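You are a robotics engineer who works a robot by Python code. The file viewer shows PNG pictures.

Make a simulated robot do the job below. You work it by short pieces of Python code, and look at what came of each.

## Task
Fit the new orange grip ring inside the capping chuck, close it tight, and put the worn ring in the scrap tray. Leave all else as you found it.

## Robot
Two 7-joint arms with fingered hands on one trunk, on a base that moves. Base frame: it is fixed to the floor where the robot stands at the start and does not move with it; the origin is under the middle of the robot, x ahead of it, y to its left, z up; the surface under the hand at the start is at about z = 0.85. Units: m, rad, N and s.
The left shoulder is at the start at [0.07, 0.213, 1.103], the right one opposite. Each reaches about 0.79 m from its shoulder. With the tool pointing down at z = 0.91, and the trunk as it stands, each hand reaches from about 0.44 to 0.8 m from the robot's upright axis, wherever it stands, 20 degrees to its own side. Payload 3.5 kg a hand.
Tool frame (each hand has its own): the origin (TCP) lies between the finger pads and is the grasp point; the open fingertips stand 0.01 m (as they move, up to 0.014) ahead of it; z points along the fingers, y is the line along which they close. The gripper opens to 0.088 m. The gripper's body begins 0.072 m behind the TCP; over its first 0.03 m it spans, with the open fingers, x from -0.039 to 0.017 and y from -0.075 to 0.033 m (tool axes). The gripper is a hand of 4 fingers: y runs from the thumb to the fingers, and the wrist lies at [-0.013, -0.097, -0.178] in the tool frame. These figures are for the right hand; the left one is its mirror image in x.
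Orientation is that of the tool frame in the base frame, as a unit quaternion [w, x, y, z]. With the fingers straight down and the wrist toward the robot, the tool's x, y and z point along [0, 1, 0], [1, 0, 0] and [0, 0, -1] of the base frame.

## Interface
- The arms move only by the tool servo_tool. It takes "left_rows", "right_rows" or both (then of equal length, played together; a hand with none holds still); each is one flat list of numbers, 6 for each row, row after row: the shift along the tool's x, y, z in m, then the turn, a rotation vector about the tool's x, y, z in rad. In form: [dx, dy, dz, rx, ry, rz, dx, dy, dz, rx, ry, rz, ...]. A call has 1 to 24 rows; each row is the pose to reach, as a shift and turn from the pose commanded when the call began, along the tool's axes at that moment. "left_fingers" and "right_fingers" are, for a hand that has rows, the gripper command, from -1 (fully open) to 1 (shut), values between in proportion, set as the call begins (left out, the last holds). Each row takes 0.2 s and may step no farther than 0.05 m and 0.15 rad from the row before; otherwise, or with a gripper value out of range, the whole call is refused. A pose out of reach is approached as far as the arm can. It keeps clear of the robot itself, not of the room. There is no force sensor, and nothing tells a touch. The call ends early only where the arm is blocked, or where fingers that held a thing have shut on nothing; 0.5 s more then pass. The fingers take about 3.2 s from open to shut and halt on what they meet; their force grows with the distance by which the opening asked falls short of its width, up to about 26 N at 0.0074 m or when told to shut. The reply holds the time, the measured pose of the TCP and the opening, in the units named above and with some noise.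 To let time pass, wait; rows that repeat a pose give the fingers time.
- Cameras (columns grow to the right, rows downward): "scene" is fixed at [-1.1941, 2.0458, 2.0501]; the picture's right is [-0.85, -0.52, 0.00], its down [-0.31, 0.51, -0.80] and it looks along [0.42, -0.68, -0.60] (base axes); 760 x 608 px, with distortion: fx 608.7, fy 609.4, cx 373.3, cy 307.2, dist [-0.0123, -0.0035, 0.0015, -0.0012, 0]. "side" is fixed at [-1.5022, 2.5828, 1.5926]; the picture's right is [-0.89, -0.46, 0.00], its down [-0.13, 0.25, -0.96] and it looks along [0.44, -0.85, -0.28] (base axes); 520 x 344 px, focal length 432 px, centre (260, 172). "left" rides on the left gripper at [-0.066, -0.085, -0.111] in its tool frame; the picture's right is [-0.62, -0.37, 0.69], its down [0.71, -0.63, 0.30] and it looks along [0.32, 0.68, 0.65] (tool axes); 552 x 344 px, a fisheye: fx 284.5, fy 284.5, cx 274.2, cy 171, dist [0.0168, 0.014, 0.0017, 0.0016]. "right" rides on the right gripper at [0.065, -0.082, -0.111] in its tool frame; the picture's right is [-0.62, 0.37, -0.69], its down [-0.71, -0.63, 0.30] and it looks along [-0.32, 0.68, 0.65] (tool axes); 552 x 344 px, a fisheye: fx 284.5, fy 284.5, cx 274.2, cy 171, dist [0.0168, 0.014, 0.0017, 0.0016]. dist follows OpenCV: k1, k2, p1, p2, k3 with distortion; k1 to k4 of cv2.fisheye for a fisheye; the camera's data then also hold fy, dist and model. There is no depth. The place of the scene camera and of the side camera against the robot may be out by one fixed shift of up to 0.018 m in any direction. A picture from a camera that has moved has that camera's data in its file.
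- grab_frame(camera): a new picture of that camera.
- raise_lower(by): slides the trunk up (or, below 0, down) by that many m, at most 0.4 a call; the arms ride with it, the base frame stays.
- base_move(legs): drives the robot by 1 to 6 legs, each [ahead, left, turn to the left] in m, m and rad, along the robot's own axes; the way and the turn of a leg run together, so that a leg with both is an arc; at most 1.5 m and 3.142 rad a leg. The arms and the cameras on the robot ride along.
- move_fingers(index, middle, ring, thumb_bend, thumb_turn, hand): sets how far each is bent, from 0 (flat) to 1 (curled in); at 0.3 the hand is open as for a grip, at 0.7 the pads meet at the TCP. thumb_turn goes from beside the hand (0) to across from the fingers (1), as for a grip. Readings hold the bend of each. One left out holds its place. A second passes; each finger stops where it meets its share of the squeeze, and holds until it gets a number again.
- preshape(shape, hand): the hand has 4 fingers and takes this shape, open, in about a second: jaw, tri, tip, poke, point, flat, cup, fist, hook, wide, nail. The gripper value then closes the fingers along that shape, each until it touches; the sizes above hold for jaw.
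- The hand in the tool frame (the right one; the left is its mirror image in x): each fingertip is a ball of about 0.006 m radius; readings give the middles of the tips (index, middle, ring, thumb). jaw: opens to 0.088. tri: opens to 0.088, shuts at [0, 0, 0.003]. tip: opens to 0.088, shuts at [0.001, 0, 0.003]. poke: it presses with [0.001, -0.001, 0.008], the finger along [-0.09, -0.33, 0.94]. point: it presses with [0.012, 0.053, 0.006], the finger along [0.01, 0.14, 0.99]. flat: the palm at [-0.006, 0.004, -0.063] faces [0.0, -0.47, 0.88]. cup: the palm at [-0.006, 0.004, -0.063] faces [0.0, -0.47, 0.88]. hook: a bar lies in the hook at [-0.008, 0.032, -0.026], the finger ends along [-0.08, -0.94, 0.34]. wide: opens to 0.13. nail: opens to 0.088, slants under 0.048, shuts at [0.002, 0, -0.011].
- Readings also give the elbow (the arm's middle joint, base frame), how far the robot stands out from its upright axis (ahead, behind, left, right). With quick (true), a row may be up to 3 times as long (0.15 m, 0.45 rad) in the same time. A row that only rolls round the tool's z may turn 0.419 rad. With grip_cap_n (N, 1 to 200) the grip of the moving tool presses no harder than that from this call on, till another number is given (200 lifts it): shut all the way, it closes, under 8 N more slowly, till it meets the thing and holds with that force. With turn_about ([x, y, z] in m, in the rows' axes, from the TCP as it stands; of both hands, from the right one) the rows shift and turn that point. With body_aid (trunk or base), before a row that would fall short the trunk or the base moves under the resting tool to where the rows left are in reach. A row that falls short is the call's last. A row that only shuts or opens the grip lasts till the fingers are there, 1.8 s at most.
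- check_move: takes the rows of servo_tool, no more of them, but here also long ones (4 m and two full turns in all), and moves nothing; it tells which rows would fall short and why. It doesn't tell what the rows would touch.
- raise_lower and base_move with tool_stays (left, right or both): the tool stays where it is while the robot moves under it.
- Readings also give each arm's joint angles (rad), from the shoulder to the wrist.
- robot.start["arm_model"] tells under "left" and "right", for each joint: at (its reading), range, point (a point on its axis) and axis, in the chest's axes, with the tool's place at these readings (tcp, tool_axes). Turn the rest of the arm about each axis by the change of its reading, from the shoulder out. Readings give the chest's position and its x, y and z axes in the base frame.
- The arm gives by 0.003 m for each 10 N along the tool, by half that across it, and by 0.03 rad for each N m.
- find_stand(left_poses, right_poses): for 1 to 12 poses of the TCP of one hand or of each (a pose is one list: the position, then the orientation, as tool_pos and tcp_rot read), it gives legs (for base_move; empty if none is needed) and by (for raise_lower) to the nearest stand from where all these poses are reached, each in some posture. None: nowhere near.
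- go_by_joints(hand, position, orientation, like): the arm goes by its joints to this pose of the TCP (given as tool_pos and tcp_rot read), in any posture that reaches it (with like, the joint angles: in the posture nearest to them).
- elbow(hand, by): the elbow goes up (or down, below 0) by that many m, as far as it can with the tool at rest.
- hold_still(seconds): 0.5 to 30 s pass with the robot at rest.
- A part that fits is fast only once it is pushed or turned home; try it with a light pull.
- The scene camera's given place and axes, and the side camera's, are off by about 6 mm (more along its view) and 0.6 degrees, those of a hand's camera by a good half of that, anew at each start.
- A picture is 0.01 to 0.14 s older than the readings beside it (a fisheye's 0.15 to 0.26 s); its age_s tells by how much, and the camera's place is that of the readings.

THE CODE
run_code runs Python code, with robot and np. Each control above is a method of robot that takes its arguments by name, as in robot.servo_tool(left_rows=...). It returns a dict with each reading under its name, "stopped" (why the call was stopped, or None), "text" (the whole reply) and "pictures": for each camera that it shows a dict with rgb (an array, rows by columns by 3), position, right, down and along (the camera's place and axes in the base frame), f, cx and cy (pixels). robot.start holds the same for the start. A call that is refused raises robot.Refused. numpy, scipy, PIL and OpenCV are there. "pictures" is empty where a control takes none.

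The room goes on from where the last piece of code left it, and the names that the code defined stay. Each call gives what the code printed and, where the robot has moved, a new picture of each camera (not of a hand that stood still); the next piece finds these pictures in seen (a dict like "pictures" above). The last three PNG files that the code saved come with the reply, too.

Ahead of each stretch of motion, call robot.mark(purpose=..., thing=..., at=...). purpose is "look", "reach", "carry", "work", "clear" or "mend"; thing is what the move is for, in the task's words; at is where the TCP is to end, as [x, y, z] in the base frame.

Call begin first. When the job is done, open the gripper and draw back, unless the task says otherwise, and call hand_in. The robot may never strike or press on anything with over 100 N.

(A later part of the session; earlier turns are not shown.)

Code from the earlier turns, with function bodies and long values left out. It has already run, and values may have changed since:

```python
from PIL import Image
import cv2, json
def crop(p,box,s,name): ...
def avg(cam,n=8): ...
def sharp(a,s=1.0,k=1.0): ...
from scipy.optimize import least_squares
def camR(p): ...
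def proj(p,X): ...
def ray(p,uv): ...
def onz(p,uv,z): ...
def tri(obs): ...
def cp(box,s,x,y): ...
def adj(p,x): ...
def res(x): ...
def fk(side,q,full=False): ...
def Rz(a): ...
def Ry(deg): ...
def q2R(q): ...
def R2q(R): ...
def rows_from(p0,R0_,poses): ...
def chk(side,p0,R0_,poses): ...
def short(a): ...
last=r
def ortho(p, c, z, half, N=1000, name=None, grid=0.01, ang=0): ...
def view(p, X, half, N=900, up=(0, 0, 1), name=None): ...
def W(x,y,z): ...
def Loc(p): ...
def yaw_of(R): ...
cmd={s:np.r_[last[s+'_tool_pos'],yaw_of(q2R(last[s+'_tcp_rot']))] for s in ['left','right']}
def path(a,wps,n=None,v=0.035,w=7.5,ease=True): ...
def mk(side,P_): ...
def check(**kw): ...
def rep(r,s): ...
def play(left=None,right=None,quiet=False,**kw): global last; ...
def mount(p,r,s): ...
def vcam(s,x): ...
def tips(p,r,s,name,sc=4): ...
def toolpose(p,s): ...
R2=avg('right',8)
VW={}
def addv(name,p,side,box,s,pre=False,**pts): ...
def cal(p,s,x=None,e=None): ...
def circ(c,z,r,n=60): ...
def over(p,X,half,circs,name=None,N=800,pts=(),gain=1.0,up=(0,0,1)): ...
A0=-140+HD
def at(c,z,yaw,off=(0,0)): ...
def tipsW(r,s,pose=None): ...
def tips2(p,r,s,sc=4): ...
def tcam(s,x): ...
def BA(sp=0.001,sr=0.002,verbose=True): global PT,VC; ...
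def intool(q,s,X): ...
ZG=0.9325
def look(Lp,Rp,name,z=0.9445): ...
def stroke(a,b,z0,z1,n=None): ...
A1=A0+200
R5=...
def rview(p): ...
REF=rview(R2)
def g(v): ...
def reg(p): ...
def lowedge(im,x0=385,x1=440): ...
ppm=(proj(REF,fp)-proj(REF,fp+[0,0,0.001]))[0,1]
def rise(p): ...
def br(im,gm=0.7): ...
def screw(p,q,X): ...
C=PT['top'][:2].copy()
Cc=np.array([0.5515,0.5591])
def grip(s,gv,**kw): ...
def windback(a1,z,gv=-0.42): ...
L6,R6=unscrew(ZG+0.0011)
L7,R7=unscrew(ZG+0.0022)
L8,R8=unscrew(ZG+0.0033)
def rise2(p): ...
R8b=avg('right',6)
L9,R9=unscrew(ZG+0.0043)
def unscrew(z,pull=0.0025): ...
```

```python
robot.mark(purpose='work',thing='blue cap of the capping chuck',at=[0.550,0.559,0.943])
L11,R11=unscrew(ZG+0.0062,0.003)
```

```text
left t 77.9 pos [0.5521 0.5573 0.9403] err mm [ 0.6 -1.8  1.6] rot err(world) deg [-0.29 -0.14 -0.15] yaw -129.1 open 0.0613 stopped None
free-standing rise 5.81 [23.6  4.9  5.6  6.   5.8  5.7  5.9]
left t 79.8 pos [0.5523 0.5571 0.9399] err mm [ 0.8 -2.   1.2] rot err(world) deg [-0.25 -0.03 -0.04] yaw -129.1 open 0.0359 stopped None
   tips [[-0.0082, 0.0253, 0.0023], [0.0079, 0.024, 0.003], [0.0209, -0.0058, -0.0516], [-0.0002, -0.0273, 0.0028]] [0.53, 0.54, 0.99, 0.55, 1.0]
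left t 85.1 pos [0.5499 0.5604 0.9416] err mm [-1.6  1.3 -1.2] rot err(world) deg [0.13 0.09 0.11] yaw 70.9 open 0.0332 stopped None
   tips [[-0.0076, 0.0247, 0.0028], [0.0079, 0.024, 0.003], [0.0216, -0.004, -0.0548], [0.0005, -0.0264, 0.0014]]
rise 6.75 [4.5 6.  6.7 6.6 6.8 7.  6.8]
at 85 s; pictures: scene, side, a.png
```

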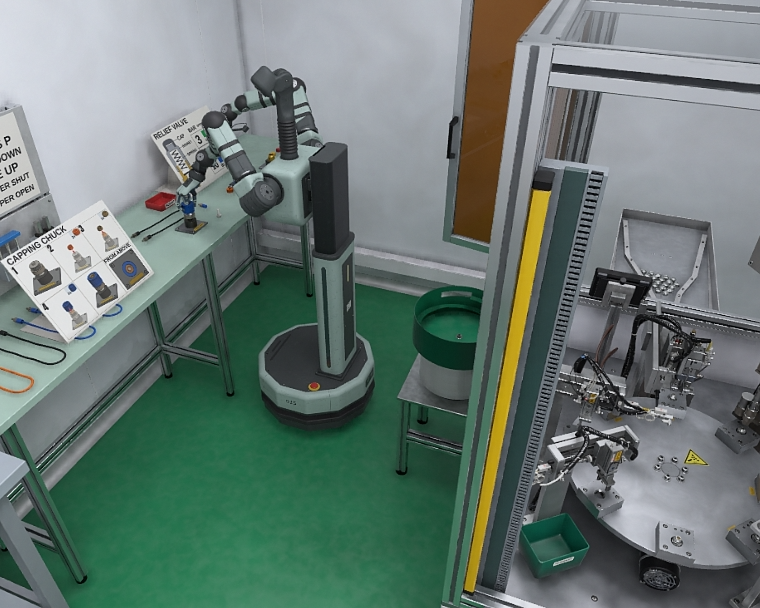

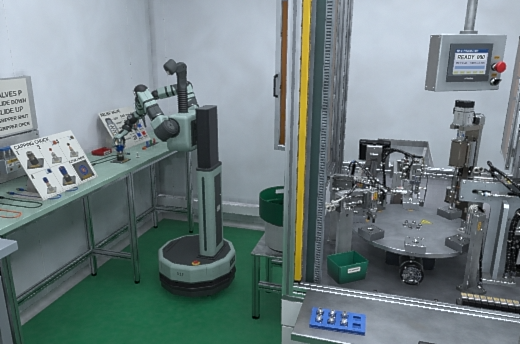

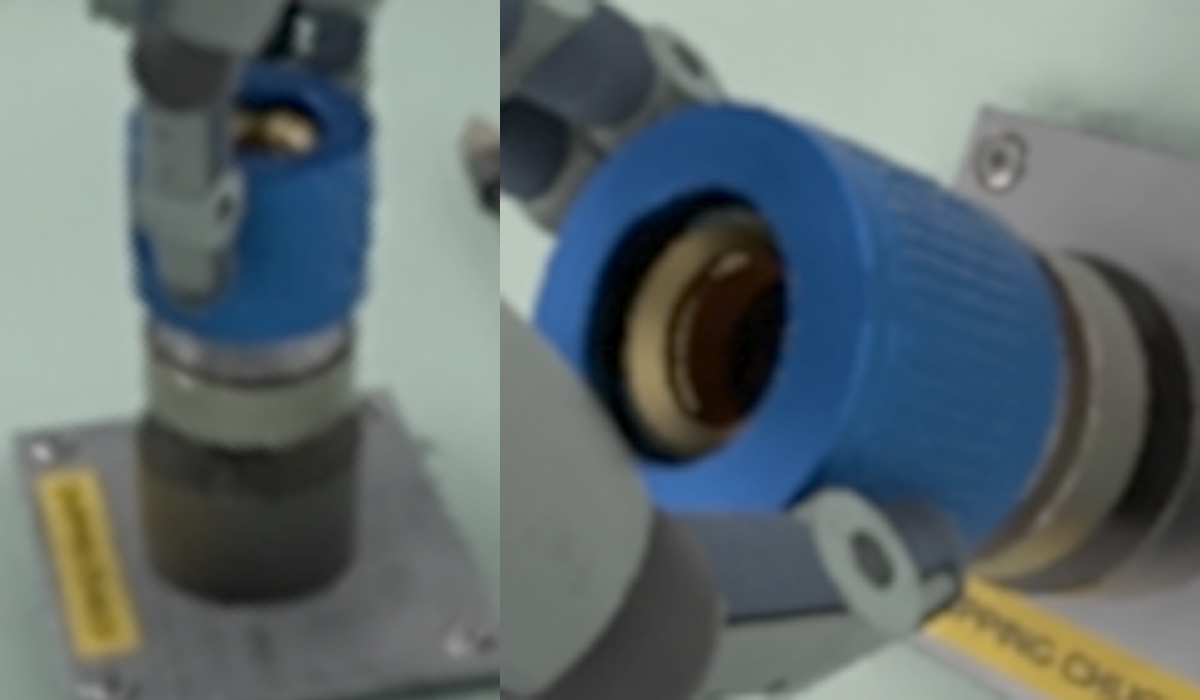

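```python
robot.mark(purpose='work',thing='blue cap of the capping chuck',at=[0.550,0.559,0.944])
L12,R12=unscrew(ZG+0.0072,0.003)
```

```text
left t 89.2 pos [0.5517 0.5577 0.9431] err mm [ 0.2 -1.4  3.4] rot err(world) deg [-0.04 -0.11 -0.15] yaw -129.1 open 0.0603 stopped None
free-standing rise 6.57 [5.5 6.4 6.5 6.5 6.6 6.8 6.8]
left t 91.1 pos [0.5507 0.5586 0.941 ] err mm [-0.8 -0.5  1.3] rot err(world) deg [ 0.    0.   -0.04] yaw -129.1 open 0.0345 stopped None
   tips [[-0.0082, 0.0235, 0.0025], [0.0085, 0.0234, 0.0029], [0.0218, -0.0055, -0.0505], [-0.0006, -0.0281, 0.0036]] [0.54, 0.55, 0.98, 0.55, 1.0]
left t 96.4 pos [0.5507 0.5579 0.9459] err mm [-0.8 -1.2  2.1] rot err(world) deg [0.04 0.23 0.23] yaw 70.9 open 0.0323 stopped None
   tips [[-0.0071, 0.0232, 0.0039], [0.0067, 0.0227, 0.0036], [0.0204, -0.0026, -0.0559], [-0.0006, -0.0291, 0.0031]]
rise 8.79 [6.8 7.3 8.4 8.7 8.9 8.9 8.8]
at 96 s; pictures: scene, left, side, a.png
```

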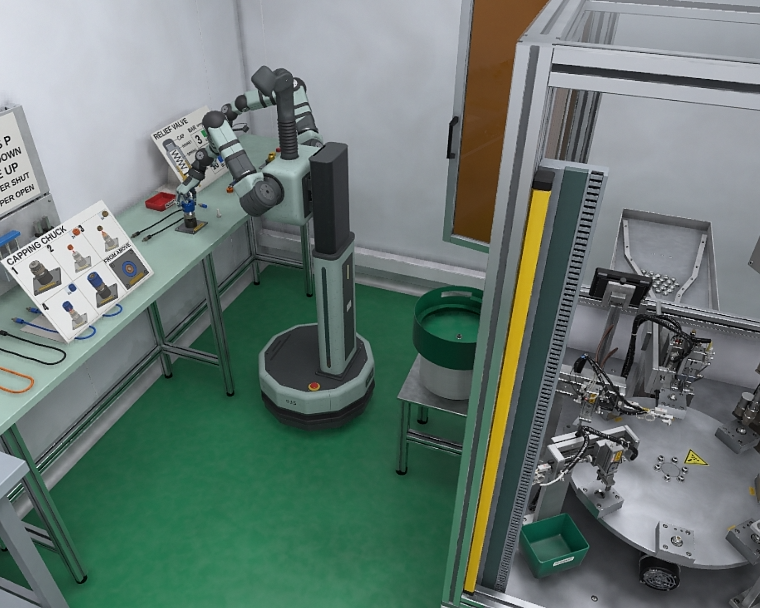

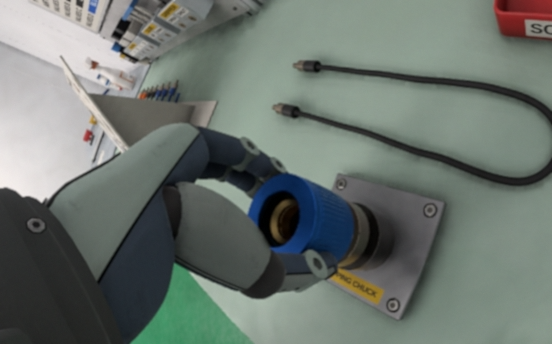

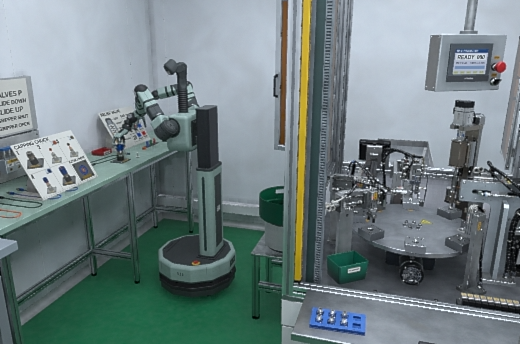

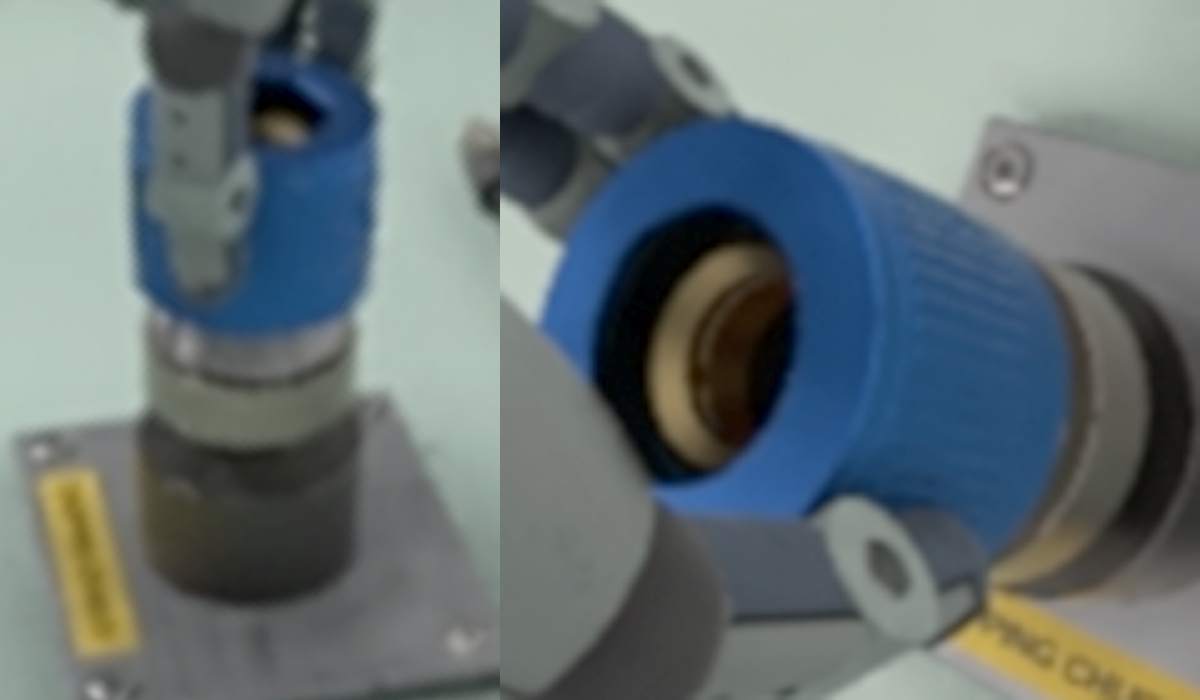

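```python
print(rise(avg('right',4)))
robot.mark(purpose='carry',thing='blue cap of the capping chuck',at=[0.550,0.559,0.99])
z=cmd['left'][2]
r=play(left=np.array([at(Cc,z+d,A1) for d in (0.002,0.004)])); print(r['left_fingertips'])
Lp=avg('left',4); Rp=avg('right',4); print('rise',rise(Rp),rise2(Rp))
def two(Lp,Rp,name='a.png'):
    Image.fromarray(br(np.hstack([reg(Rp)[0][0:700,150:650],cv2.resize(Lp['rgb'][150:290,240:400],None,fx=5,fy=5,interpolation=cv2.INTER_CUBIC)]))).save(name)
two(Lp,Rp)
```

```text
8.83
left t 97.2 pos [0.5501 0.559  0.9488] err mm [-1.4 -0.1  1. ] rot err(world) deg [-0.06  0.36 -0.11] yaw 70.9 open 0.032 stopped None
[[-0.0068, 0.0228, 0.0023], [0.0079, 0.0231, 0.0031], [0.0204, -0.0026, -0.0559], [-0.0013, -0.0285, 0.0034]]
rise 11.36 [ 9.4 10.  11.1 11.3 11.4 11.5 11.6]
at 97 s; pictures: scene, left, side, a.png
```

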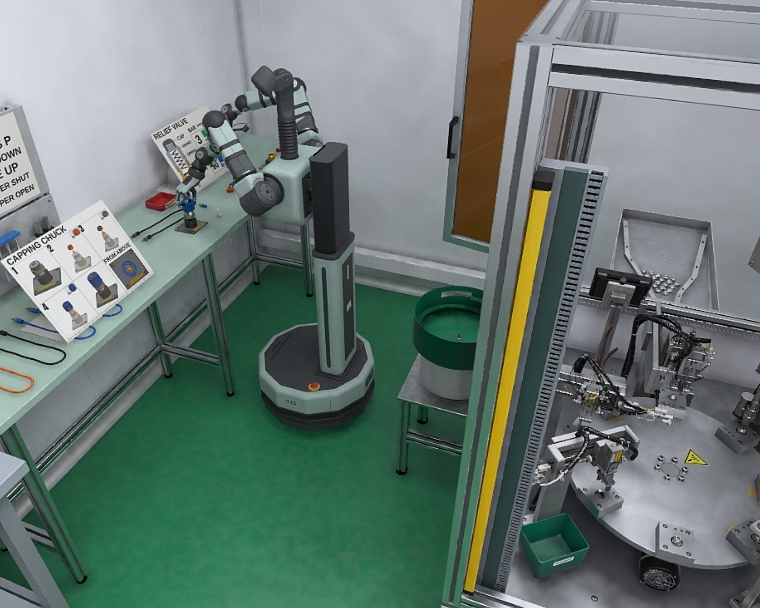

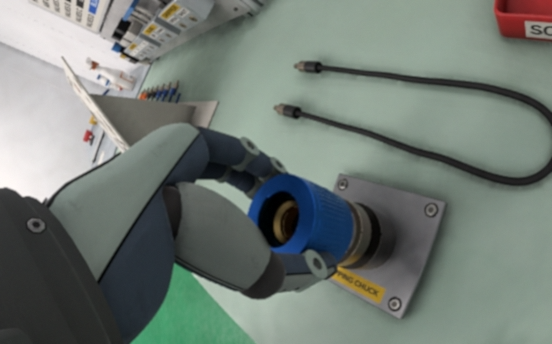

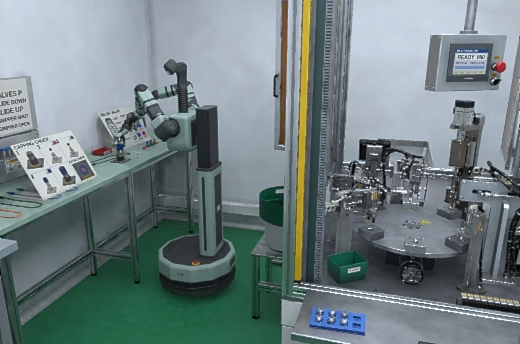

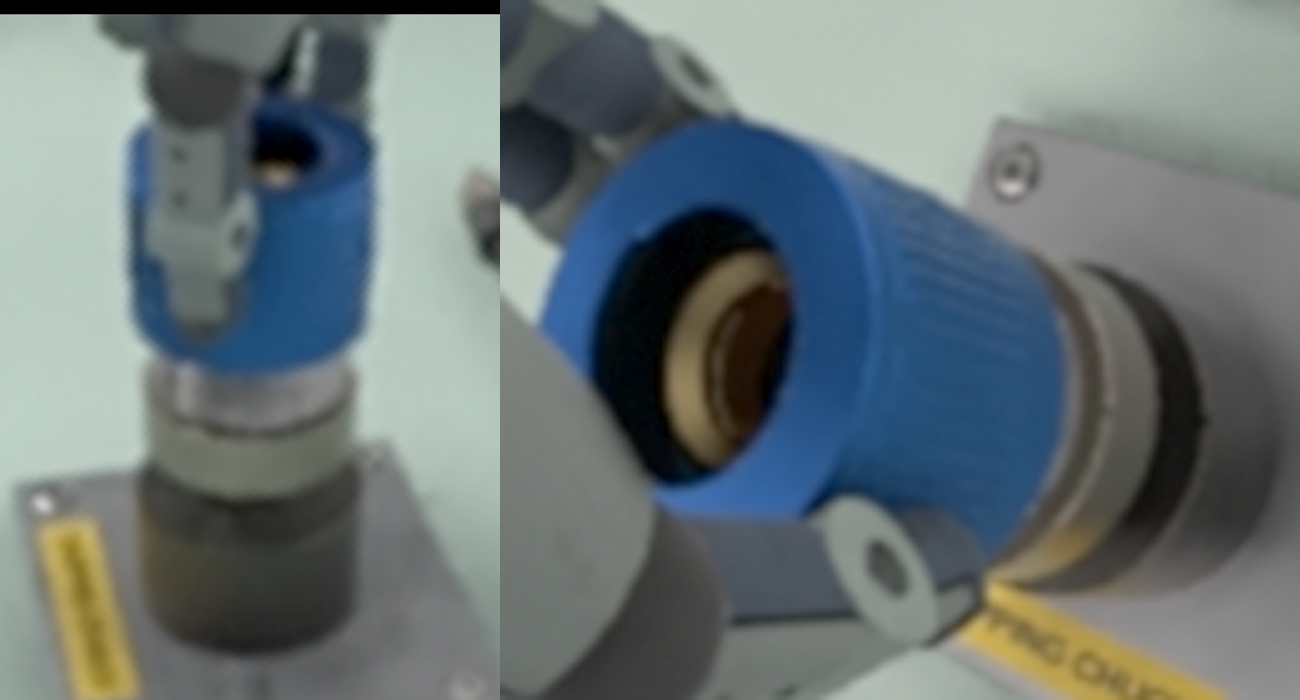

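```python
Lfree=avg('left',6); cmd_free=cmd['left'].copy()
z=cmd['left'][2]
up=np.array([at(Cc,z+d,A1) for d in (0.004,0.010,0.017,0.025,0.033,0.041)])
P_=np.vstack([up,path(up[-1],[[0.545,0.578,1.0,A1-18],[0.505,0.68,0.975,-45]],n=17,ease=False)])
print(len(P_),check(left=P_),np.abs(np.diff(P_[:,3])).max())
robot.mark(purpose='carry',thing='blue cap of the capping chuck',at=[0.505,0.68,0.975])
r=play(left=P_); print(r['left_fingertips'])
```

```text
23 ['every row is in reach'] 6.816837329971207
left t 103.0 pos [0.5046 0.6775 0.9765] err mm [-0.4 -2.5  1.5] rot err(world) deg [ 0.06  0.15 -0.08] yaw -45.0 open 0.0314 stopped None
[[-0.0063, 0.0217, 0.0027], [0.0072, 0.0216, 0.0031], [0.0204, -0.0026, -0.0559], [0.0005, -0.0283, 0.0033]]
at 103 s; pictures: scene, left, side
```

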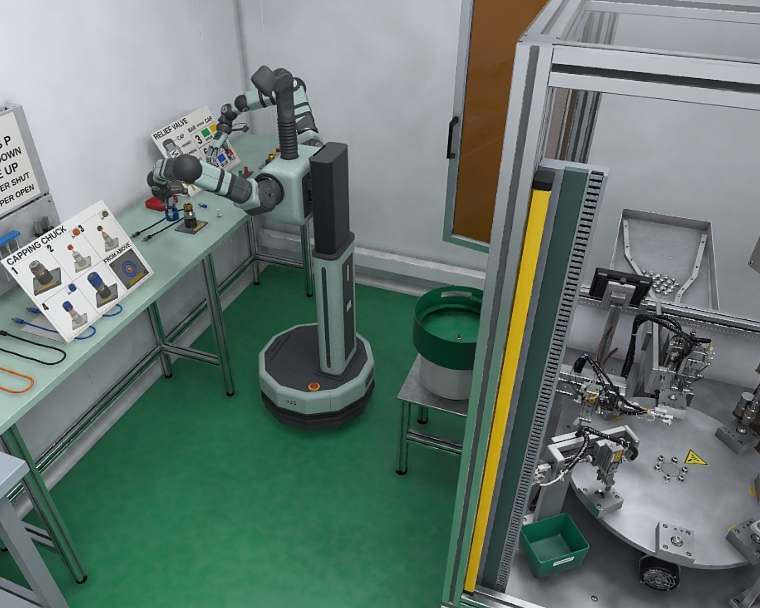

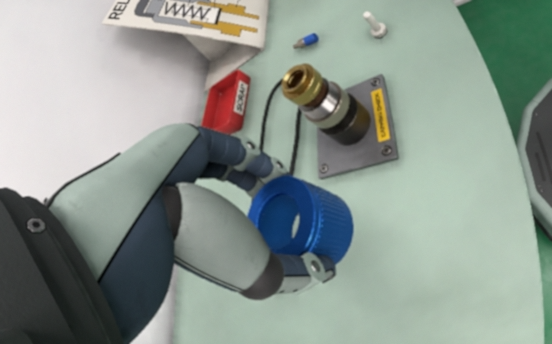

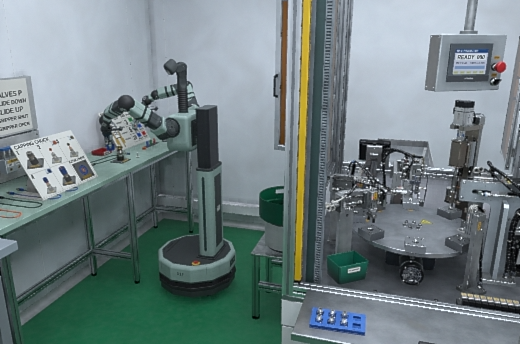

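```python
L13=avg('left',10); R13=avg('right',10); st13=last; S13=avg('scene',8); D13=avg('side',8)
def addauto(name,p,s,ks):
    VW[name]=dict(p=p,side=s,obs={},pre=False)
    for k in ks:
        uv,b=screw(p,cal(p,s),PT[k]); VW[name]['obs'][k]=uv; print(k,np.array(b))
def locate(p,s,ks,sp=0.0012,sr=0.002):
    q=cal(p,s); uv=np.array([screw(p,q,PT[k])[0] for k in ks])
    f=lambda e: np.r_[((proj(cal(p,s,e=e),[PT[k] for k in ks])-uv)/0.3).ravel(),e[:3]/sr,e[3:]/sp]
    o=least_squares(f,np.zeros(6),x_scale=0.001); print('locate',np.round(o.x*1e3,1),np.round(o.fun[:-6]*0.3,1)); return cal(p,s,e=o.x)
qL=locate(L13,'left',['sNL','sFL','sNR'])
qR=dict(REF); qR['rgb']=reg(R13)[0]
Image.fromarray(np.hstack([over(q,[*C,0.925],0.035,[],gain=1.4)['im'] for q in (qL,qR)])).save('a.png')
cs=[(C,0.9465,0.0125),(C,0.941,0.017),(C,0.933,0.017),(C,0.921,0.0135),(C,0.921,0.019),(C,0.908,0.019)]
Image.fromarray(np.hstack([over(q,[*C,0.925],0.035,cs,gain=1.4)['im'] for q in (qL,qR)])).save('b.png')
Image.fromarray(np.hstack([cv2.resize(S13['rgb'][195:235,170:210],None,fx=20,fy=20,interpolation=cv2.INTER_CUBIC),cv2.resize(D13['rgb'][140:165,108:133],None,fx=32,fy=32,interpolation=cv2.INTER_CUBIC)])).save('c.png')
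```

```text
locate [-0.9 -0.2  2.4  1.2  0.2 -0.4] [ 0.1  0.   0.4  0.1 -0.6 -0. ]
at 103 s; pictures: a.png, b.png, c.png
```

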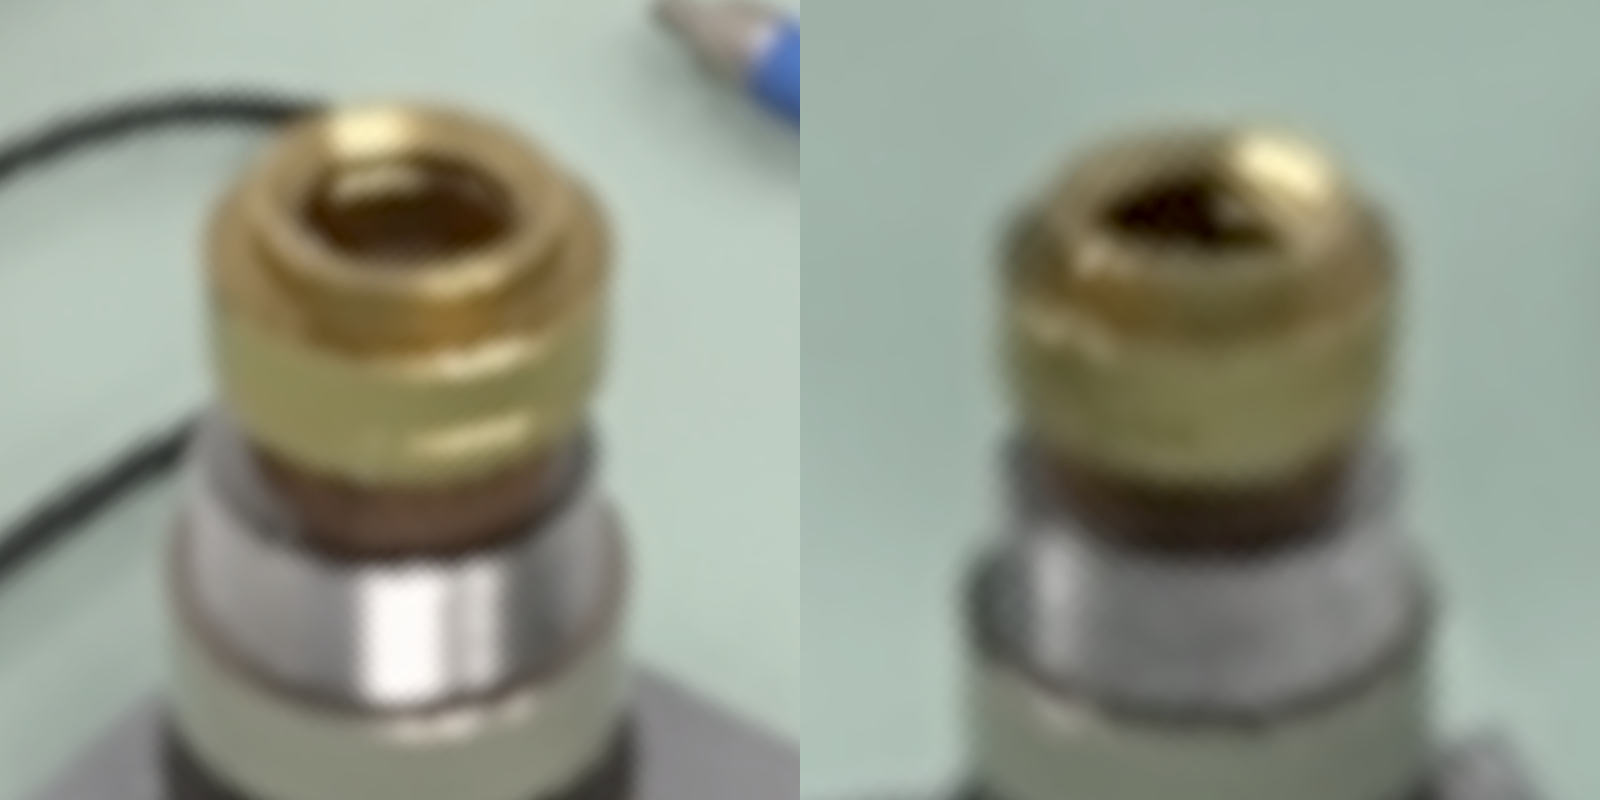

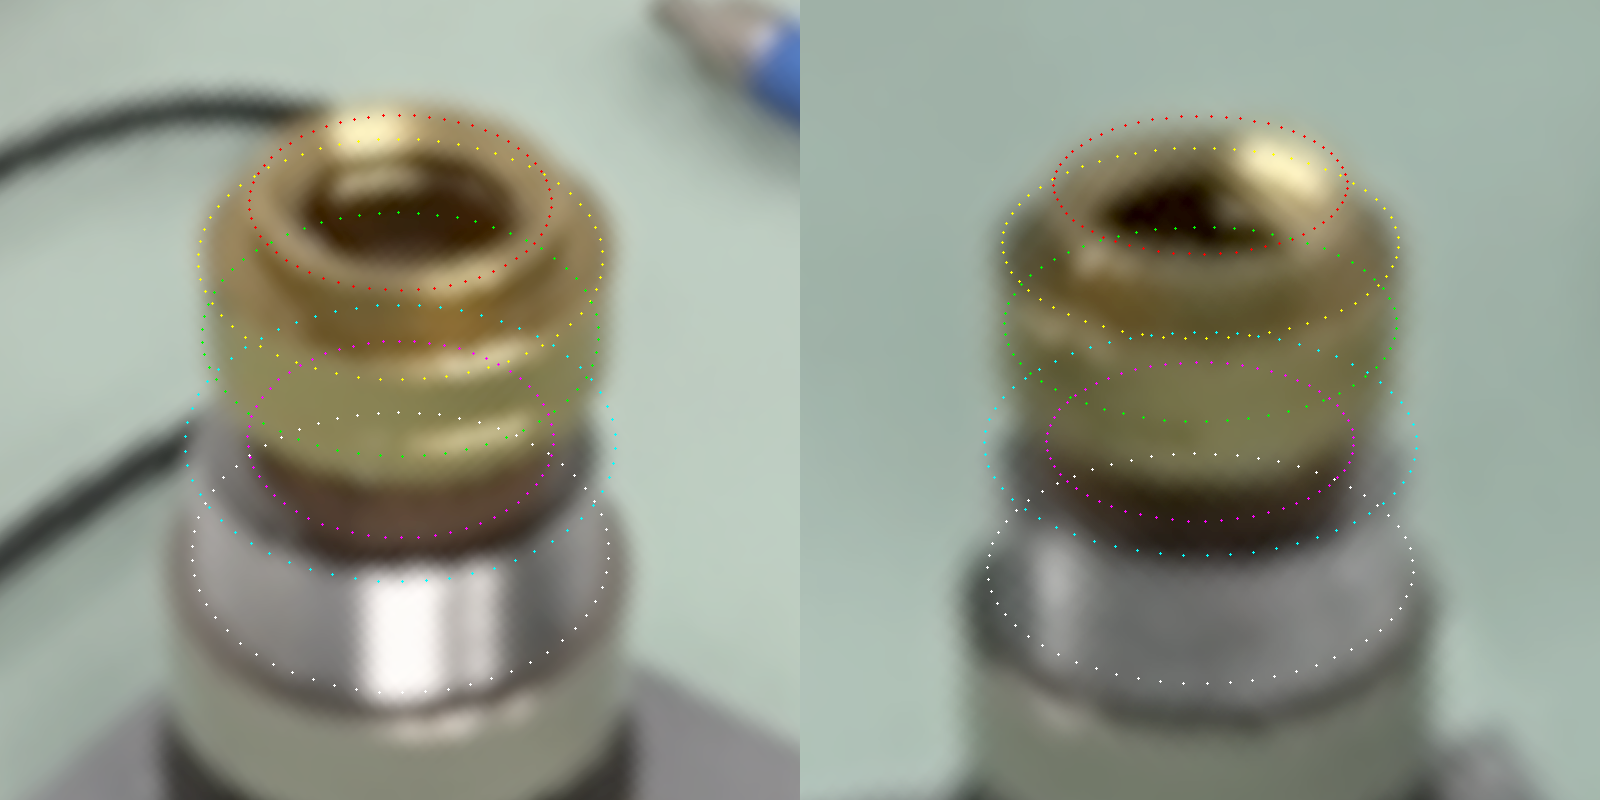

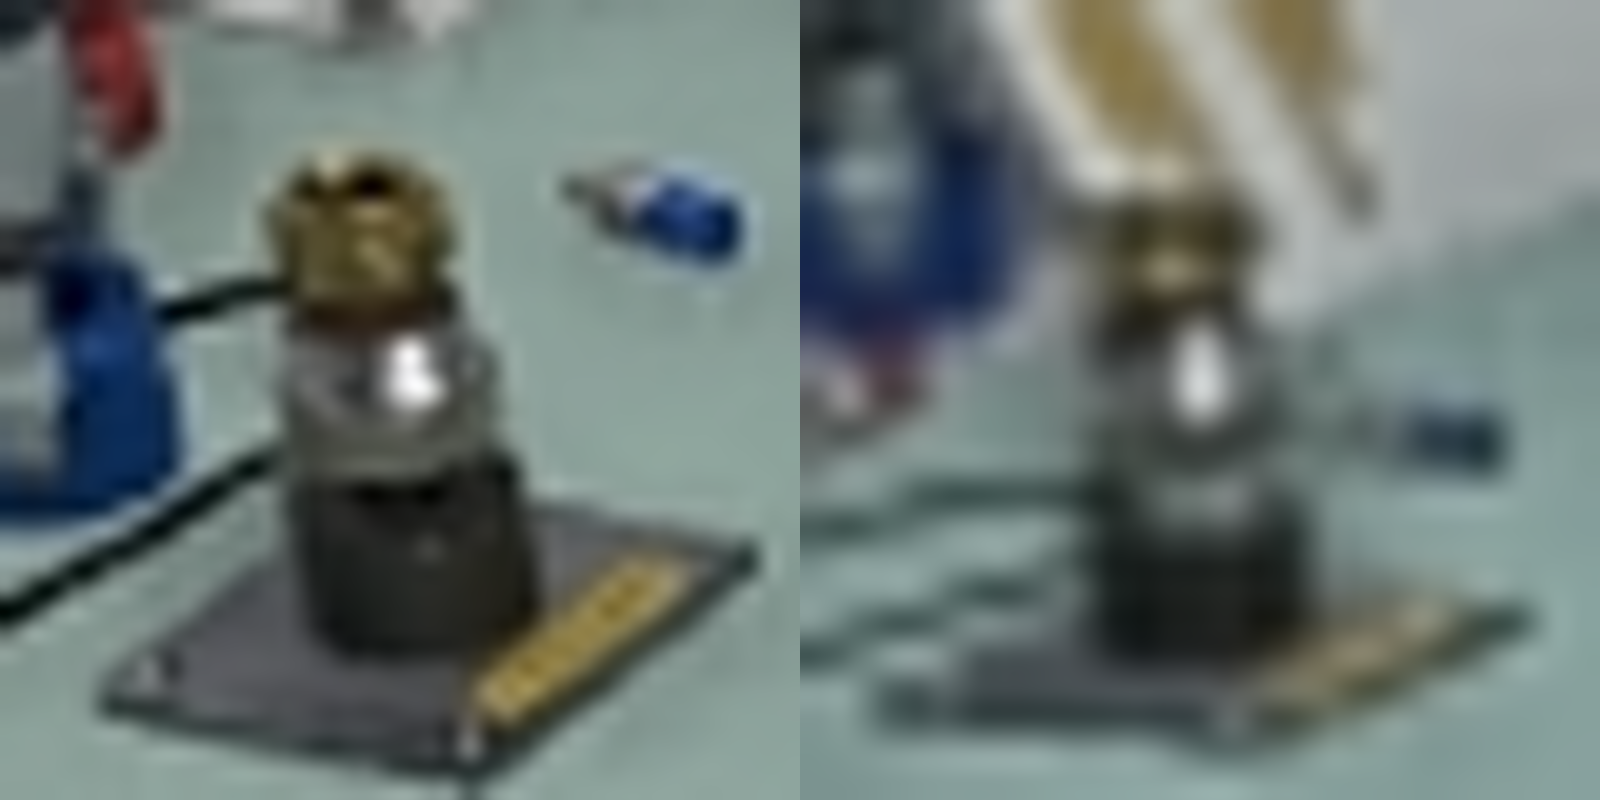

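```python
robot.mark(purpose='carry',thing='blue cap of the capping chuck',at=[0.505,0.68,0.875])
P_=np.array([[0.505,0.68,z,-45] for z in (0.965,0.945,0.922,0.902,0.888,0.880,0.876,0.874)])
print(check(left=P_))
r=play(left=P_); print(r['left_fingertips'])
L14=avg('left',6); R14=avg('right',6); st14=r
CP=np.array([0.505,0.68])+(Ry(-45)@[0,-0.003,0])[:2]
cs=[(CP,0.848,0.023),(CP,0.8835,0.022)]
q1=locate(L14,'left',['sNL','sFL'])
Image.fromarray(np.hstack([over(q,[*CP,0.865],0.05,cs,gain=1.4)['im'] for q in (q1,cal(R14,'right'))])).save('a.png')
Image.fromarray(br(np.hstack([cv2.resize(p['rgb'][150:300,240:380],None,fx=5.5,fy=5.5,interpolation=cv2.INTER_CUBIC) for p in (L13,L14)]))).save('b.png')
```

```text
['every row is in reach']
left t 104.9 pos [0.5049 0.6802 0.876 ] err mm [-0.1  0.2  2. ] rot err(world) deg [ 0.02  0.26 -0.08] yaw -45.0 open 0.0328 stopped None
[[-0.0081, 0.0227, 0.0037], [0.0076, 0.0222, 0.0031], [0.0204, -0.0026, -0.0559], [-0.0013, -0.0287, 0.0028]]
locate [ 1.2 -4.9 -4.6 -1.6  1.2  0.7] [ 0.9  1.2 -1.1 -1.4]
at 105 s; pictures: scene, left, side, a.png, b.png
```

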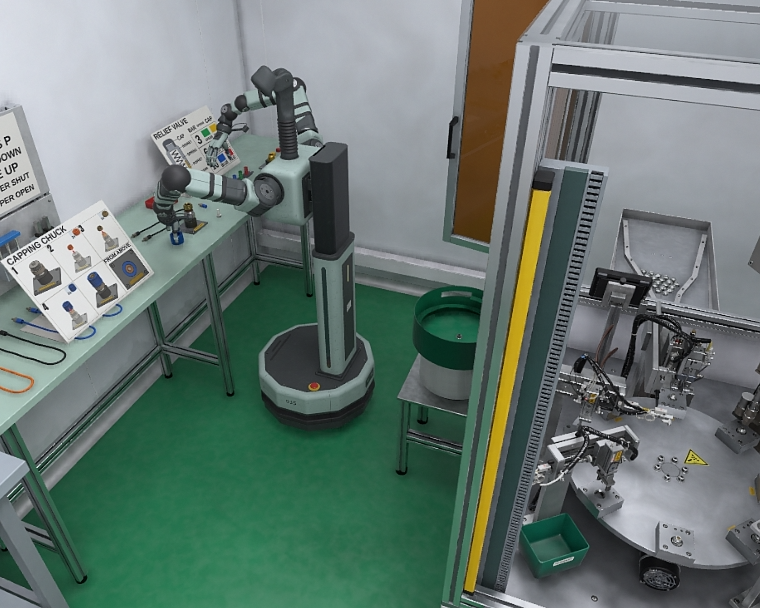

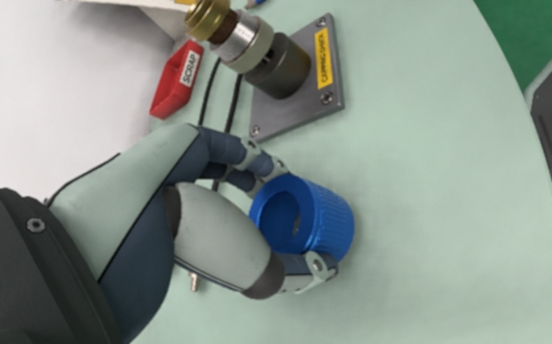

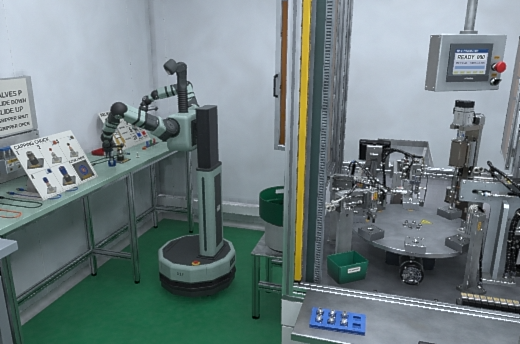

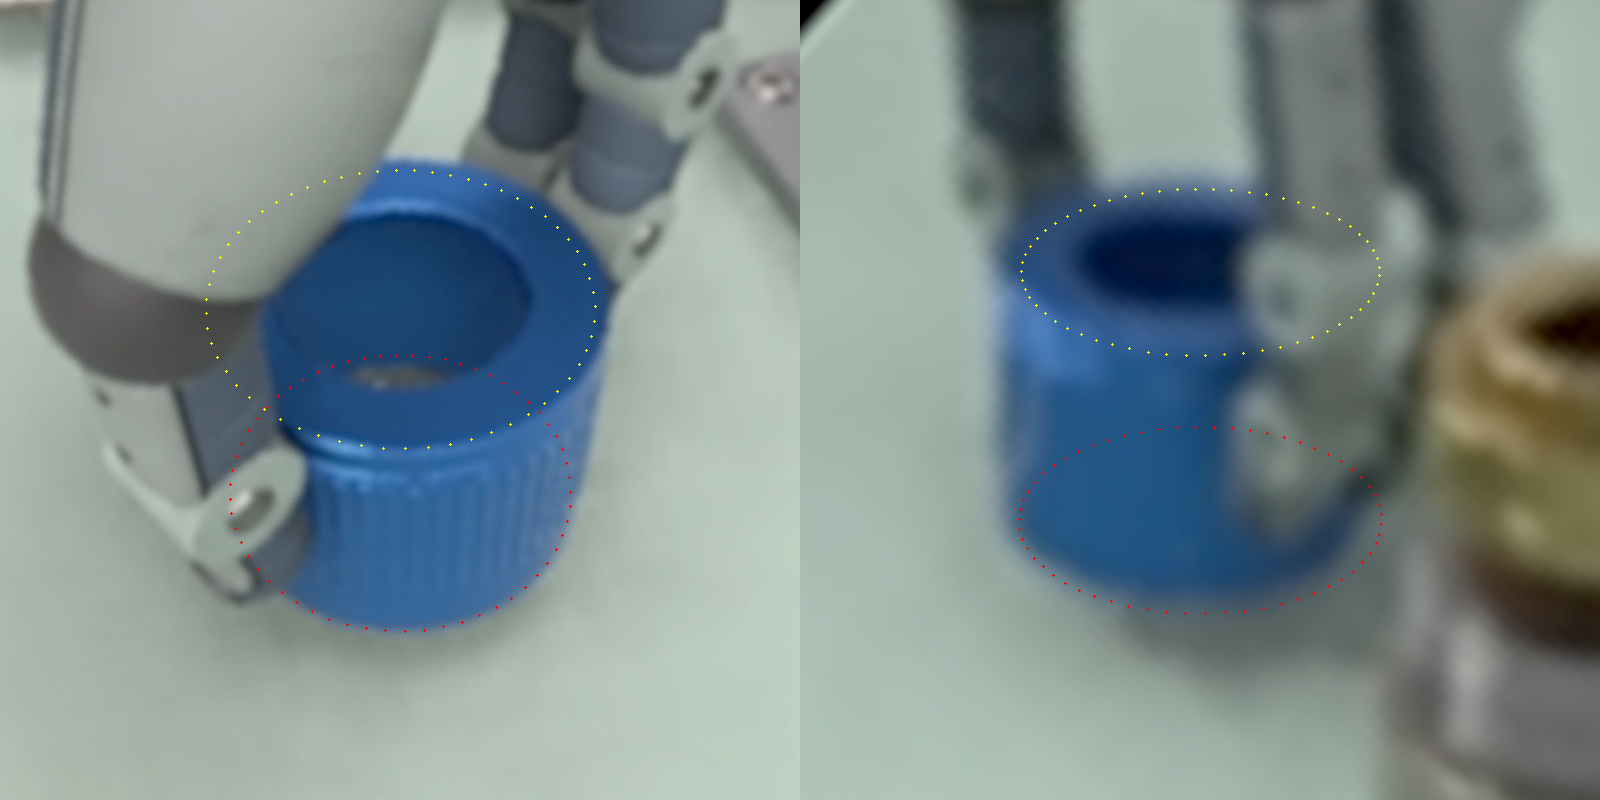

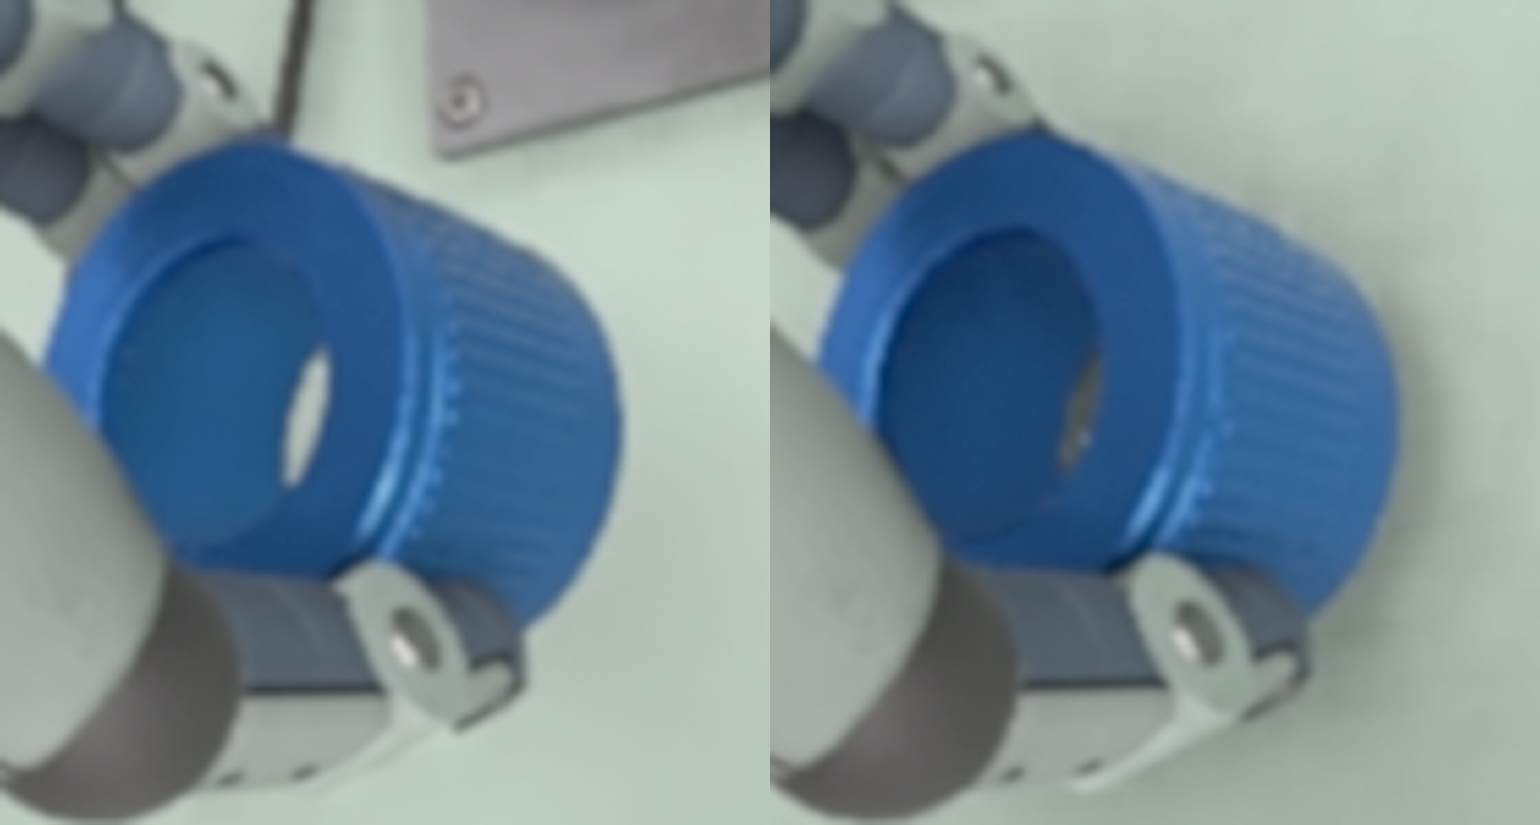

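```python
CAPPOSE=cmd['left'].copy()
robot.mark(purpose='clear',thing='blue cap of the capping chuck',at=[0.505,0.68,0.91])
grip('left',-0.4)
OB=(0,-0.001); Cb=np.array([0.5505,0.5597])
tgt=at(Cb,0.9385,-45,OB)
robot.mark(purpose='reach',thing='brass piece on the worn ring',at=[0.550,0.559,0.940])
P_=path(cmd['left'],[[0.505,0.68,0.915,-45],[0.515,0.65,0.975,-45],np.r_[tgt[:2]+[-0.004,0.012],0.985,-45],np.r_[tgt[:2],0.965,-45],tgt],v=0.02)
print(len(P_),check(left=P_))
r=play(left=P_); print(r['left_fingertips'])
```

```text
left t 106.6 pos [0.5048 0.6801 0.8764] err mm [-0.2  0.1  2.4] rot err(world) deg [ 0.06  0.15 -0.08] yaw -45.0 open 0.0633 stopped None
   tips [[-0.0071, 0.0357, 0.0038], [0.007, 0.0352, 0.0033], [0.0217, -0.0056, -0.0467], [0.0001, -0.0373, 0.0025]] [0.42, 0.42, 0.95, 0.41, 0.99]
14 ['every row is in reach']
left t 109.9 pos [0.5508 0.557  0.9402] err mm [-0.4 -2.   1.7] rot err(world) deg [ 0.02  0.26 -0.08] yaw -45.0 open 0.0633 stopped None
[[-0.0071, 0.0357, 0.0038], [0.007, 0.0352, 0.0033], [0.0217, -0.0056, -0.0467], [0.0001, -0.0373, 0.0025]]
at 110 s; pictures: scene, left, side
```

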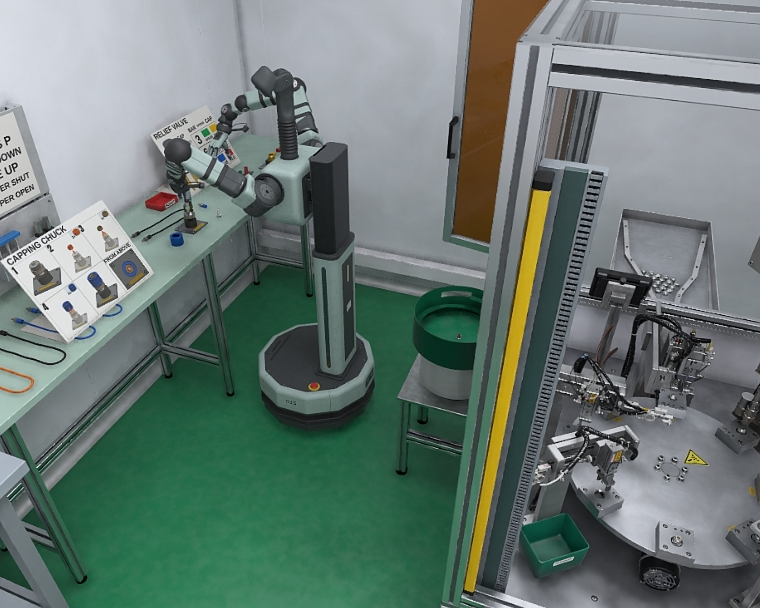

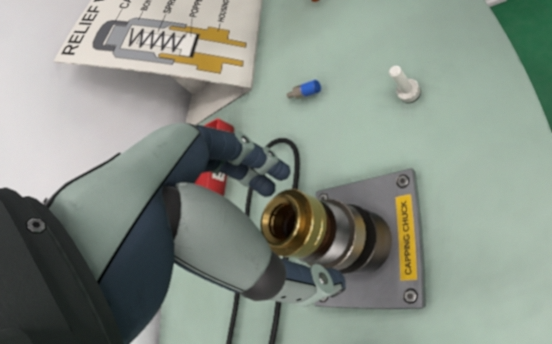

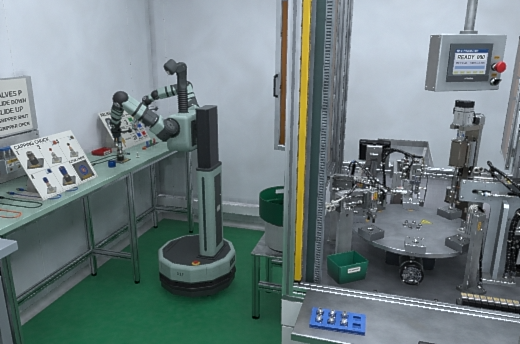

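```python
def rq(p):
    q=dict(REF); q['rgb']=reg(p)[0]; return q
L15=avg('left',8); R15=avg('right',8); st15=last
qL=locate(L15,'left',['sNL','sNR','sFL'])
print('brass mid in tool',intool(qL,'left',[*C,0.935]), toolpose(L15,'left')[0])
csB=[(C,0.9465,0.0125),(C,0.941,0.017),(C,0.929,0.017),(C,0.920,0.0135),(C,0.920,0.018),(C,0.906,0.018)]
Image.fromarray(np.hstack([over(q,[*C,0.93],0.05,csB,gain=1.4)['im'] for q in (qL,rq(R15))])).save('a.png')
def fixed(name='c.png'):
    S=avg('scene',6); D=avg('side',6)
    Image.fromarray(np.hstack([cv2.resize(S['rgb'][188:238,165:215],None,fx=16,fy=16,interpolation=cv2.INTER_CUBIC),cv2.resize(D['rgb'][135:167,104:136],None,fx=25,fy=25,interpolation=cv2.INTER_CUBIC)])).save(name)
fixed()
```

```text
locate [-1.6  0.4  6.   0.4  0.3  0.3] [ 0.2 -0.3 -0.8 -0.3  0.5  0.7]
brass mid in tool [ 0.0021 -0.0013  0.0061] [0.5491 0.5559 0.9409]
at 110 s; pictures: a.png, c.png
```

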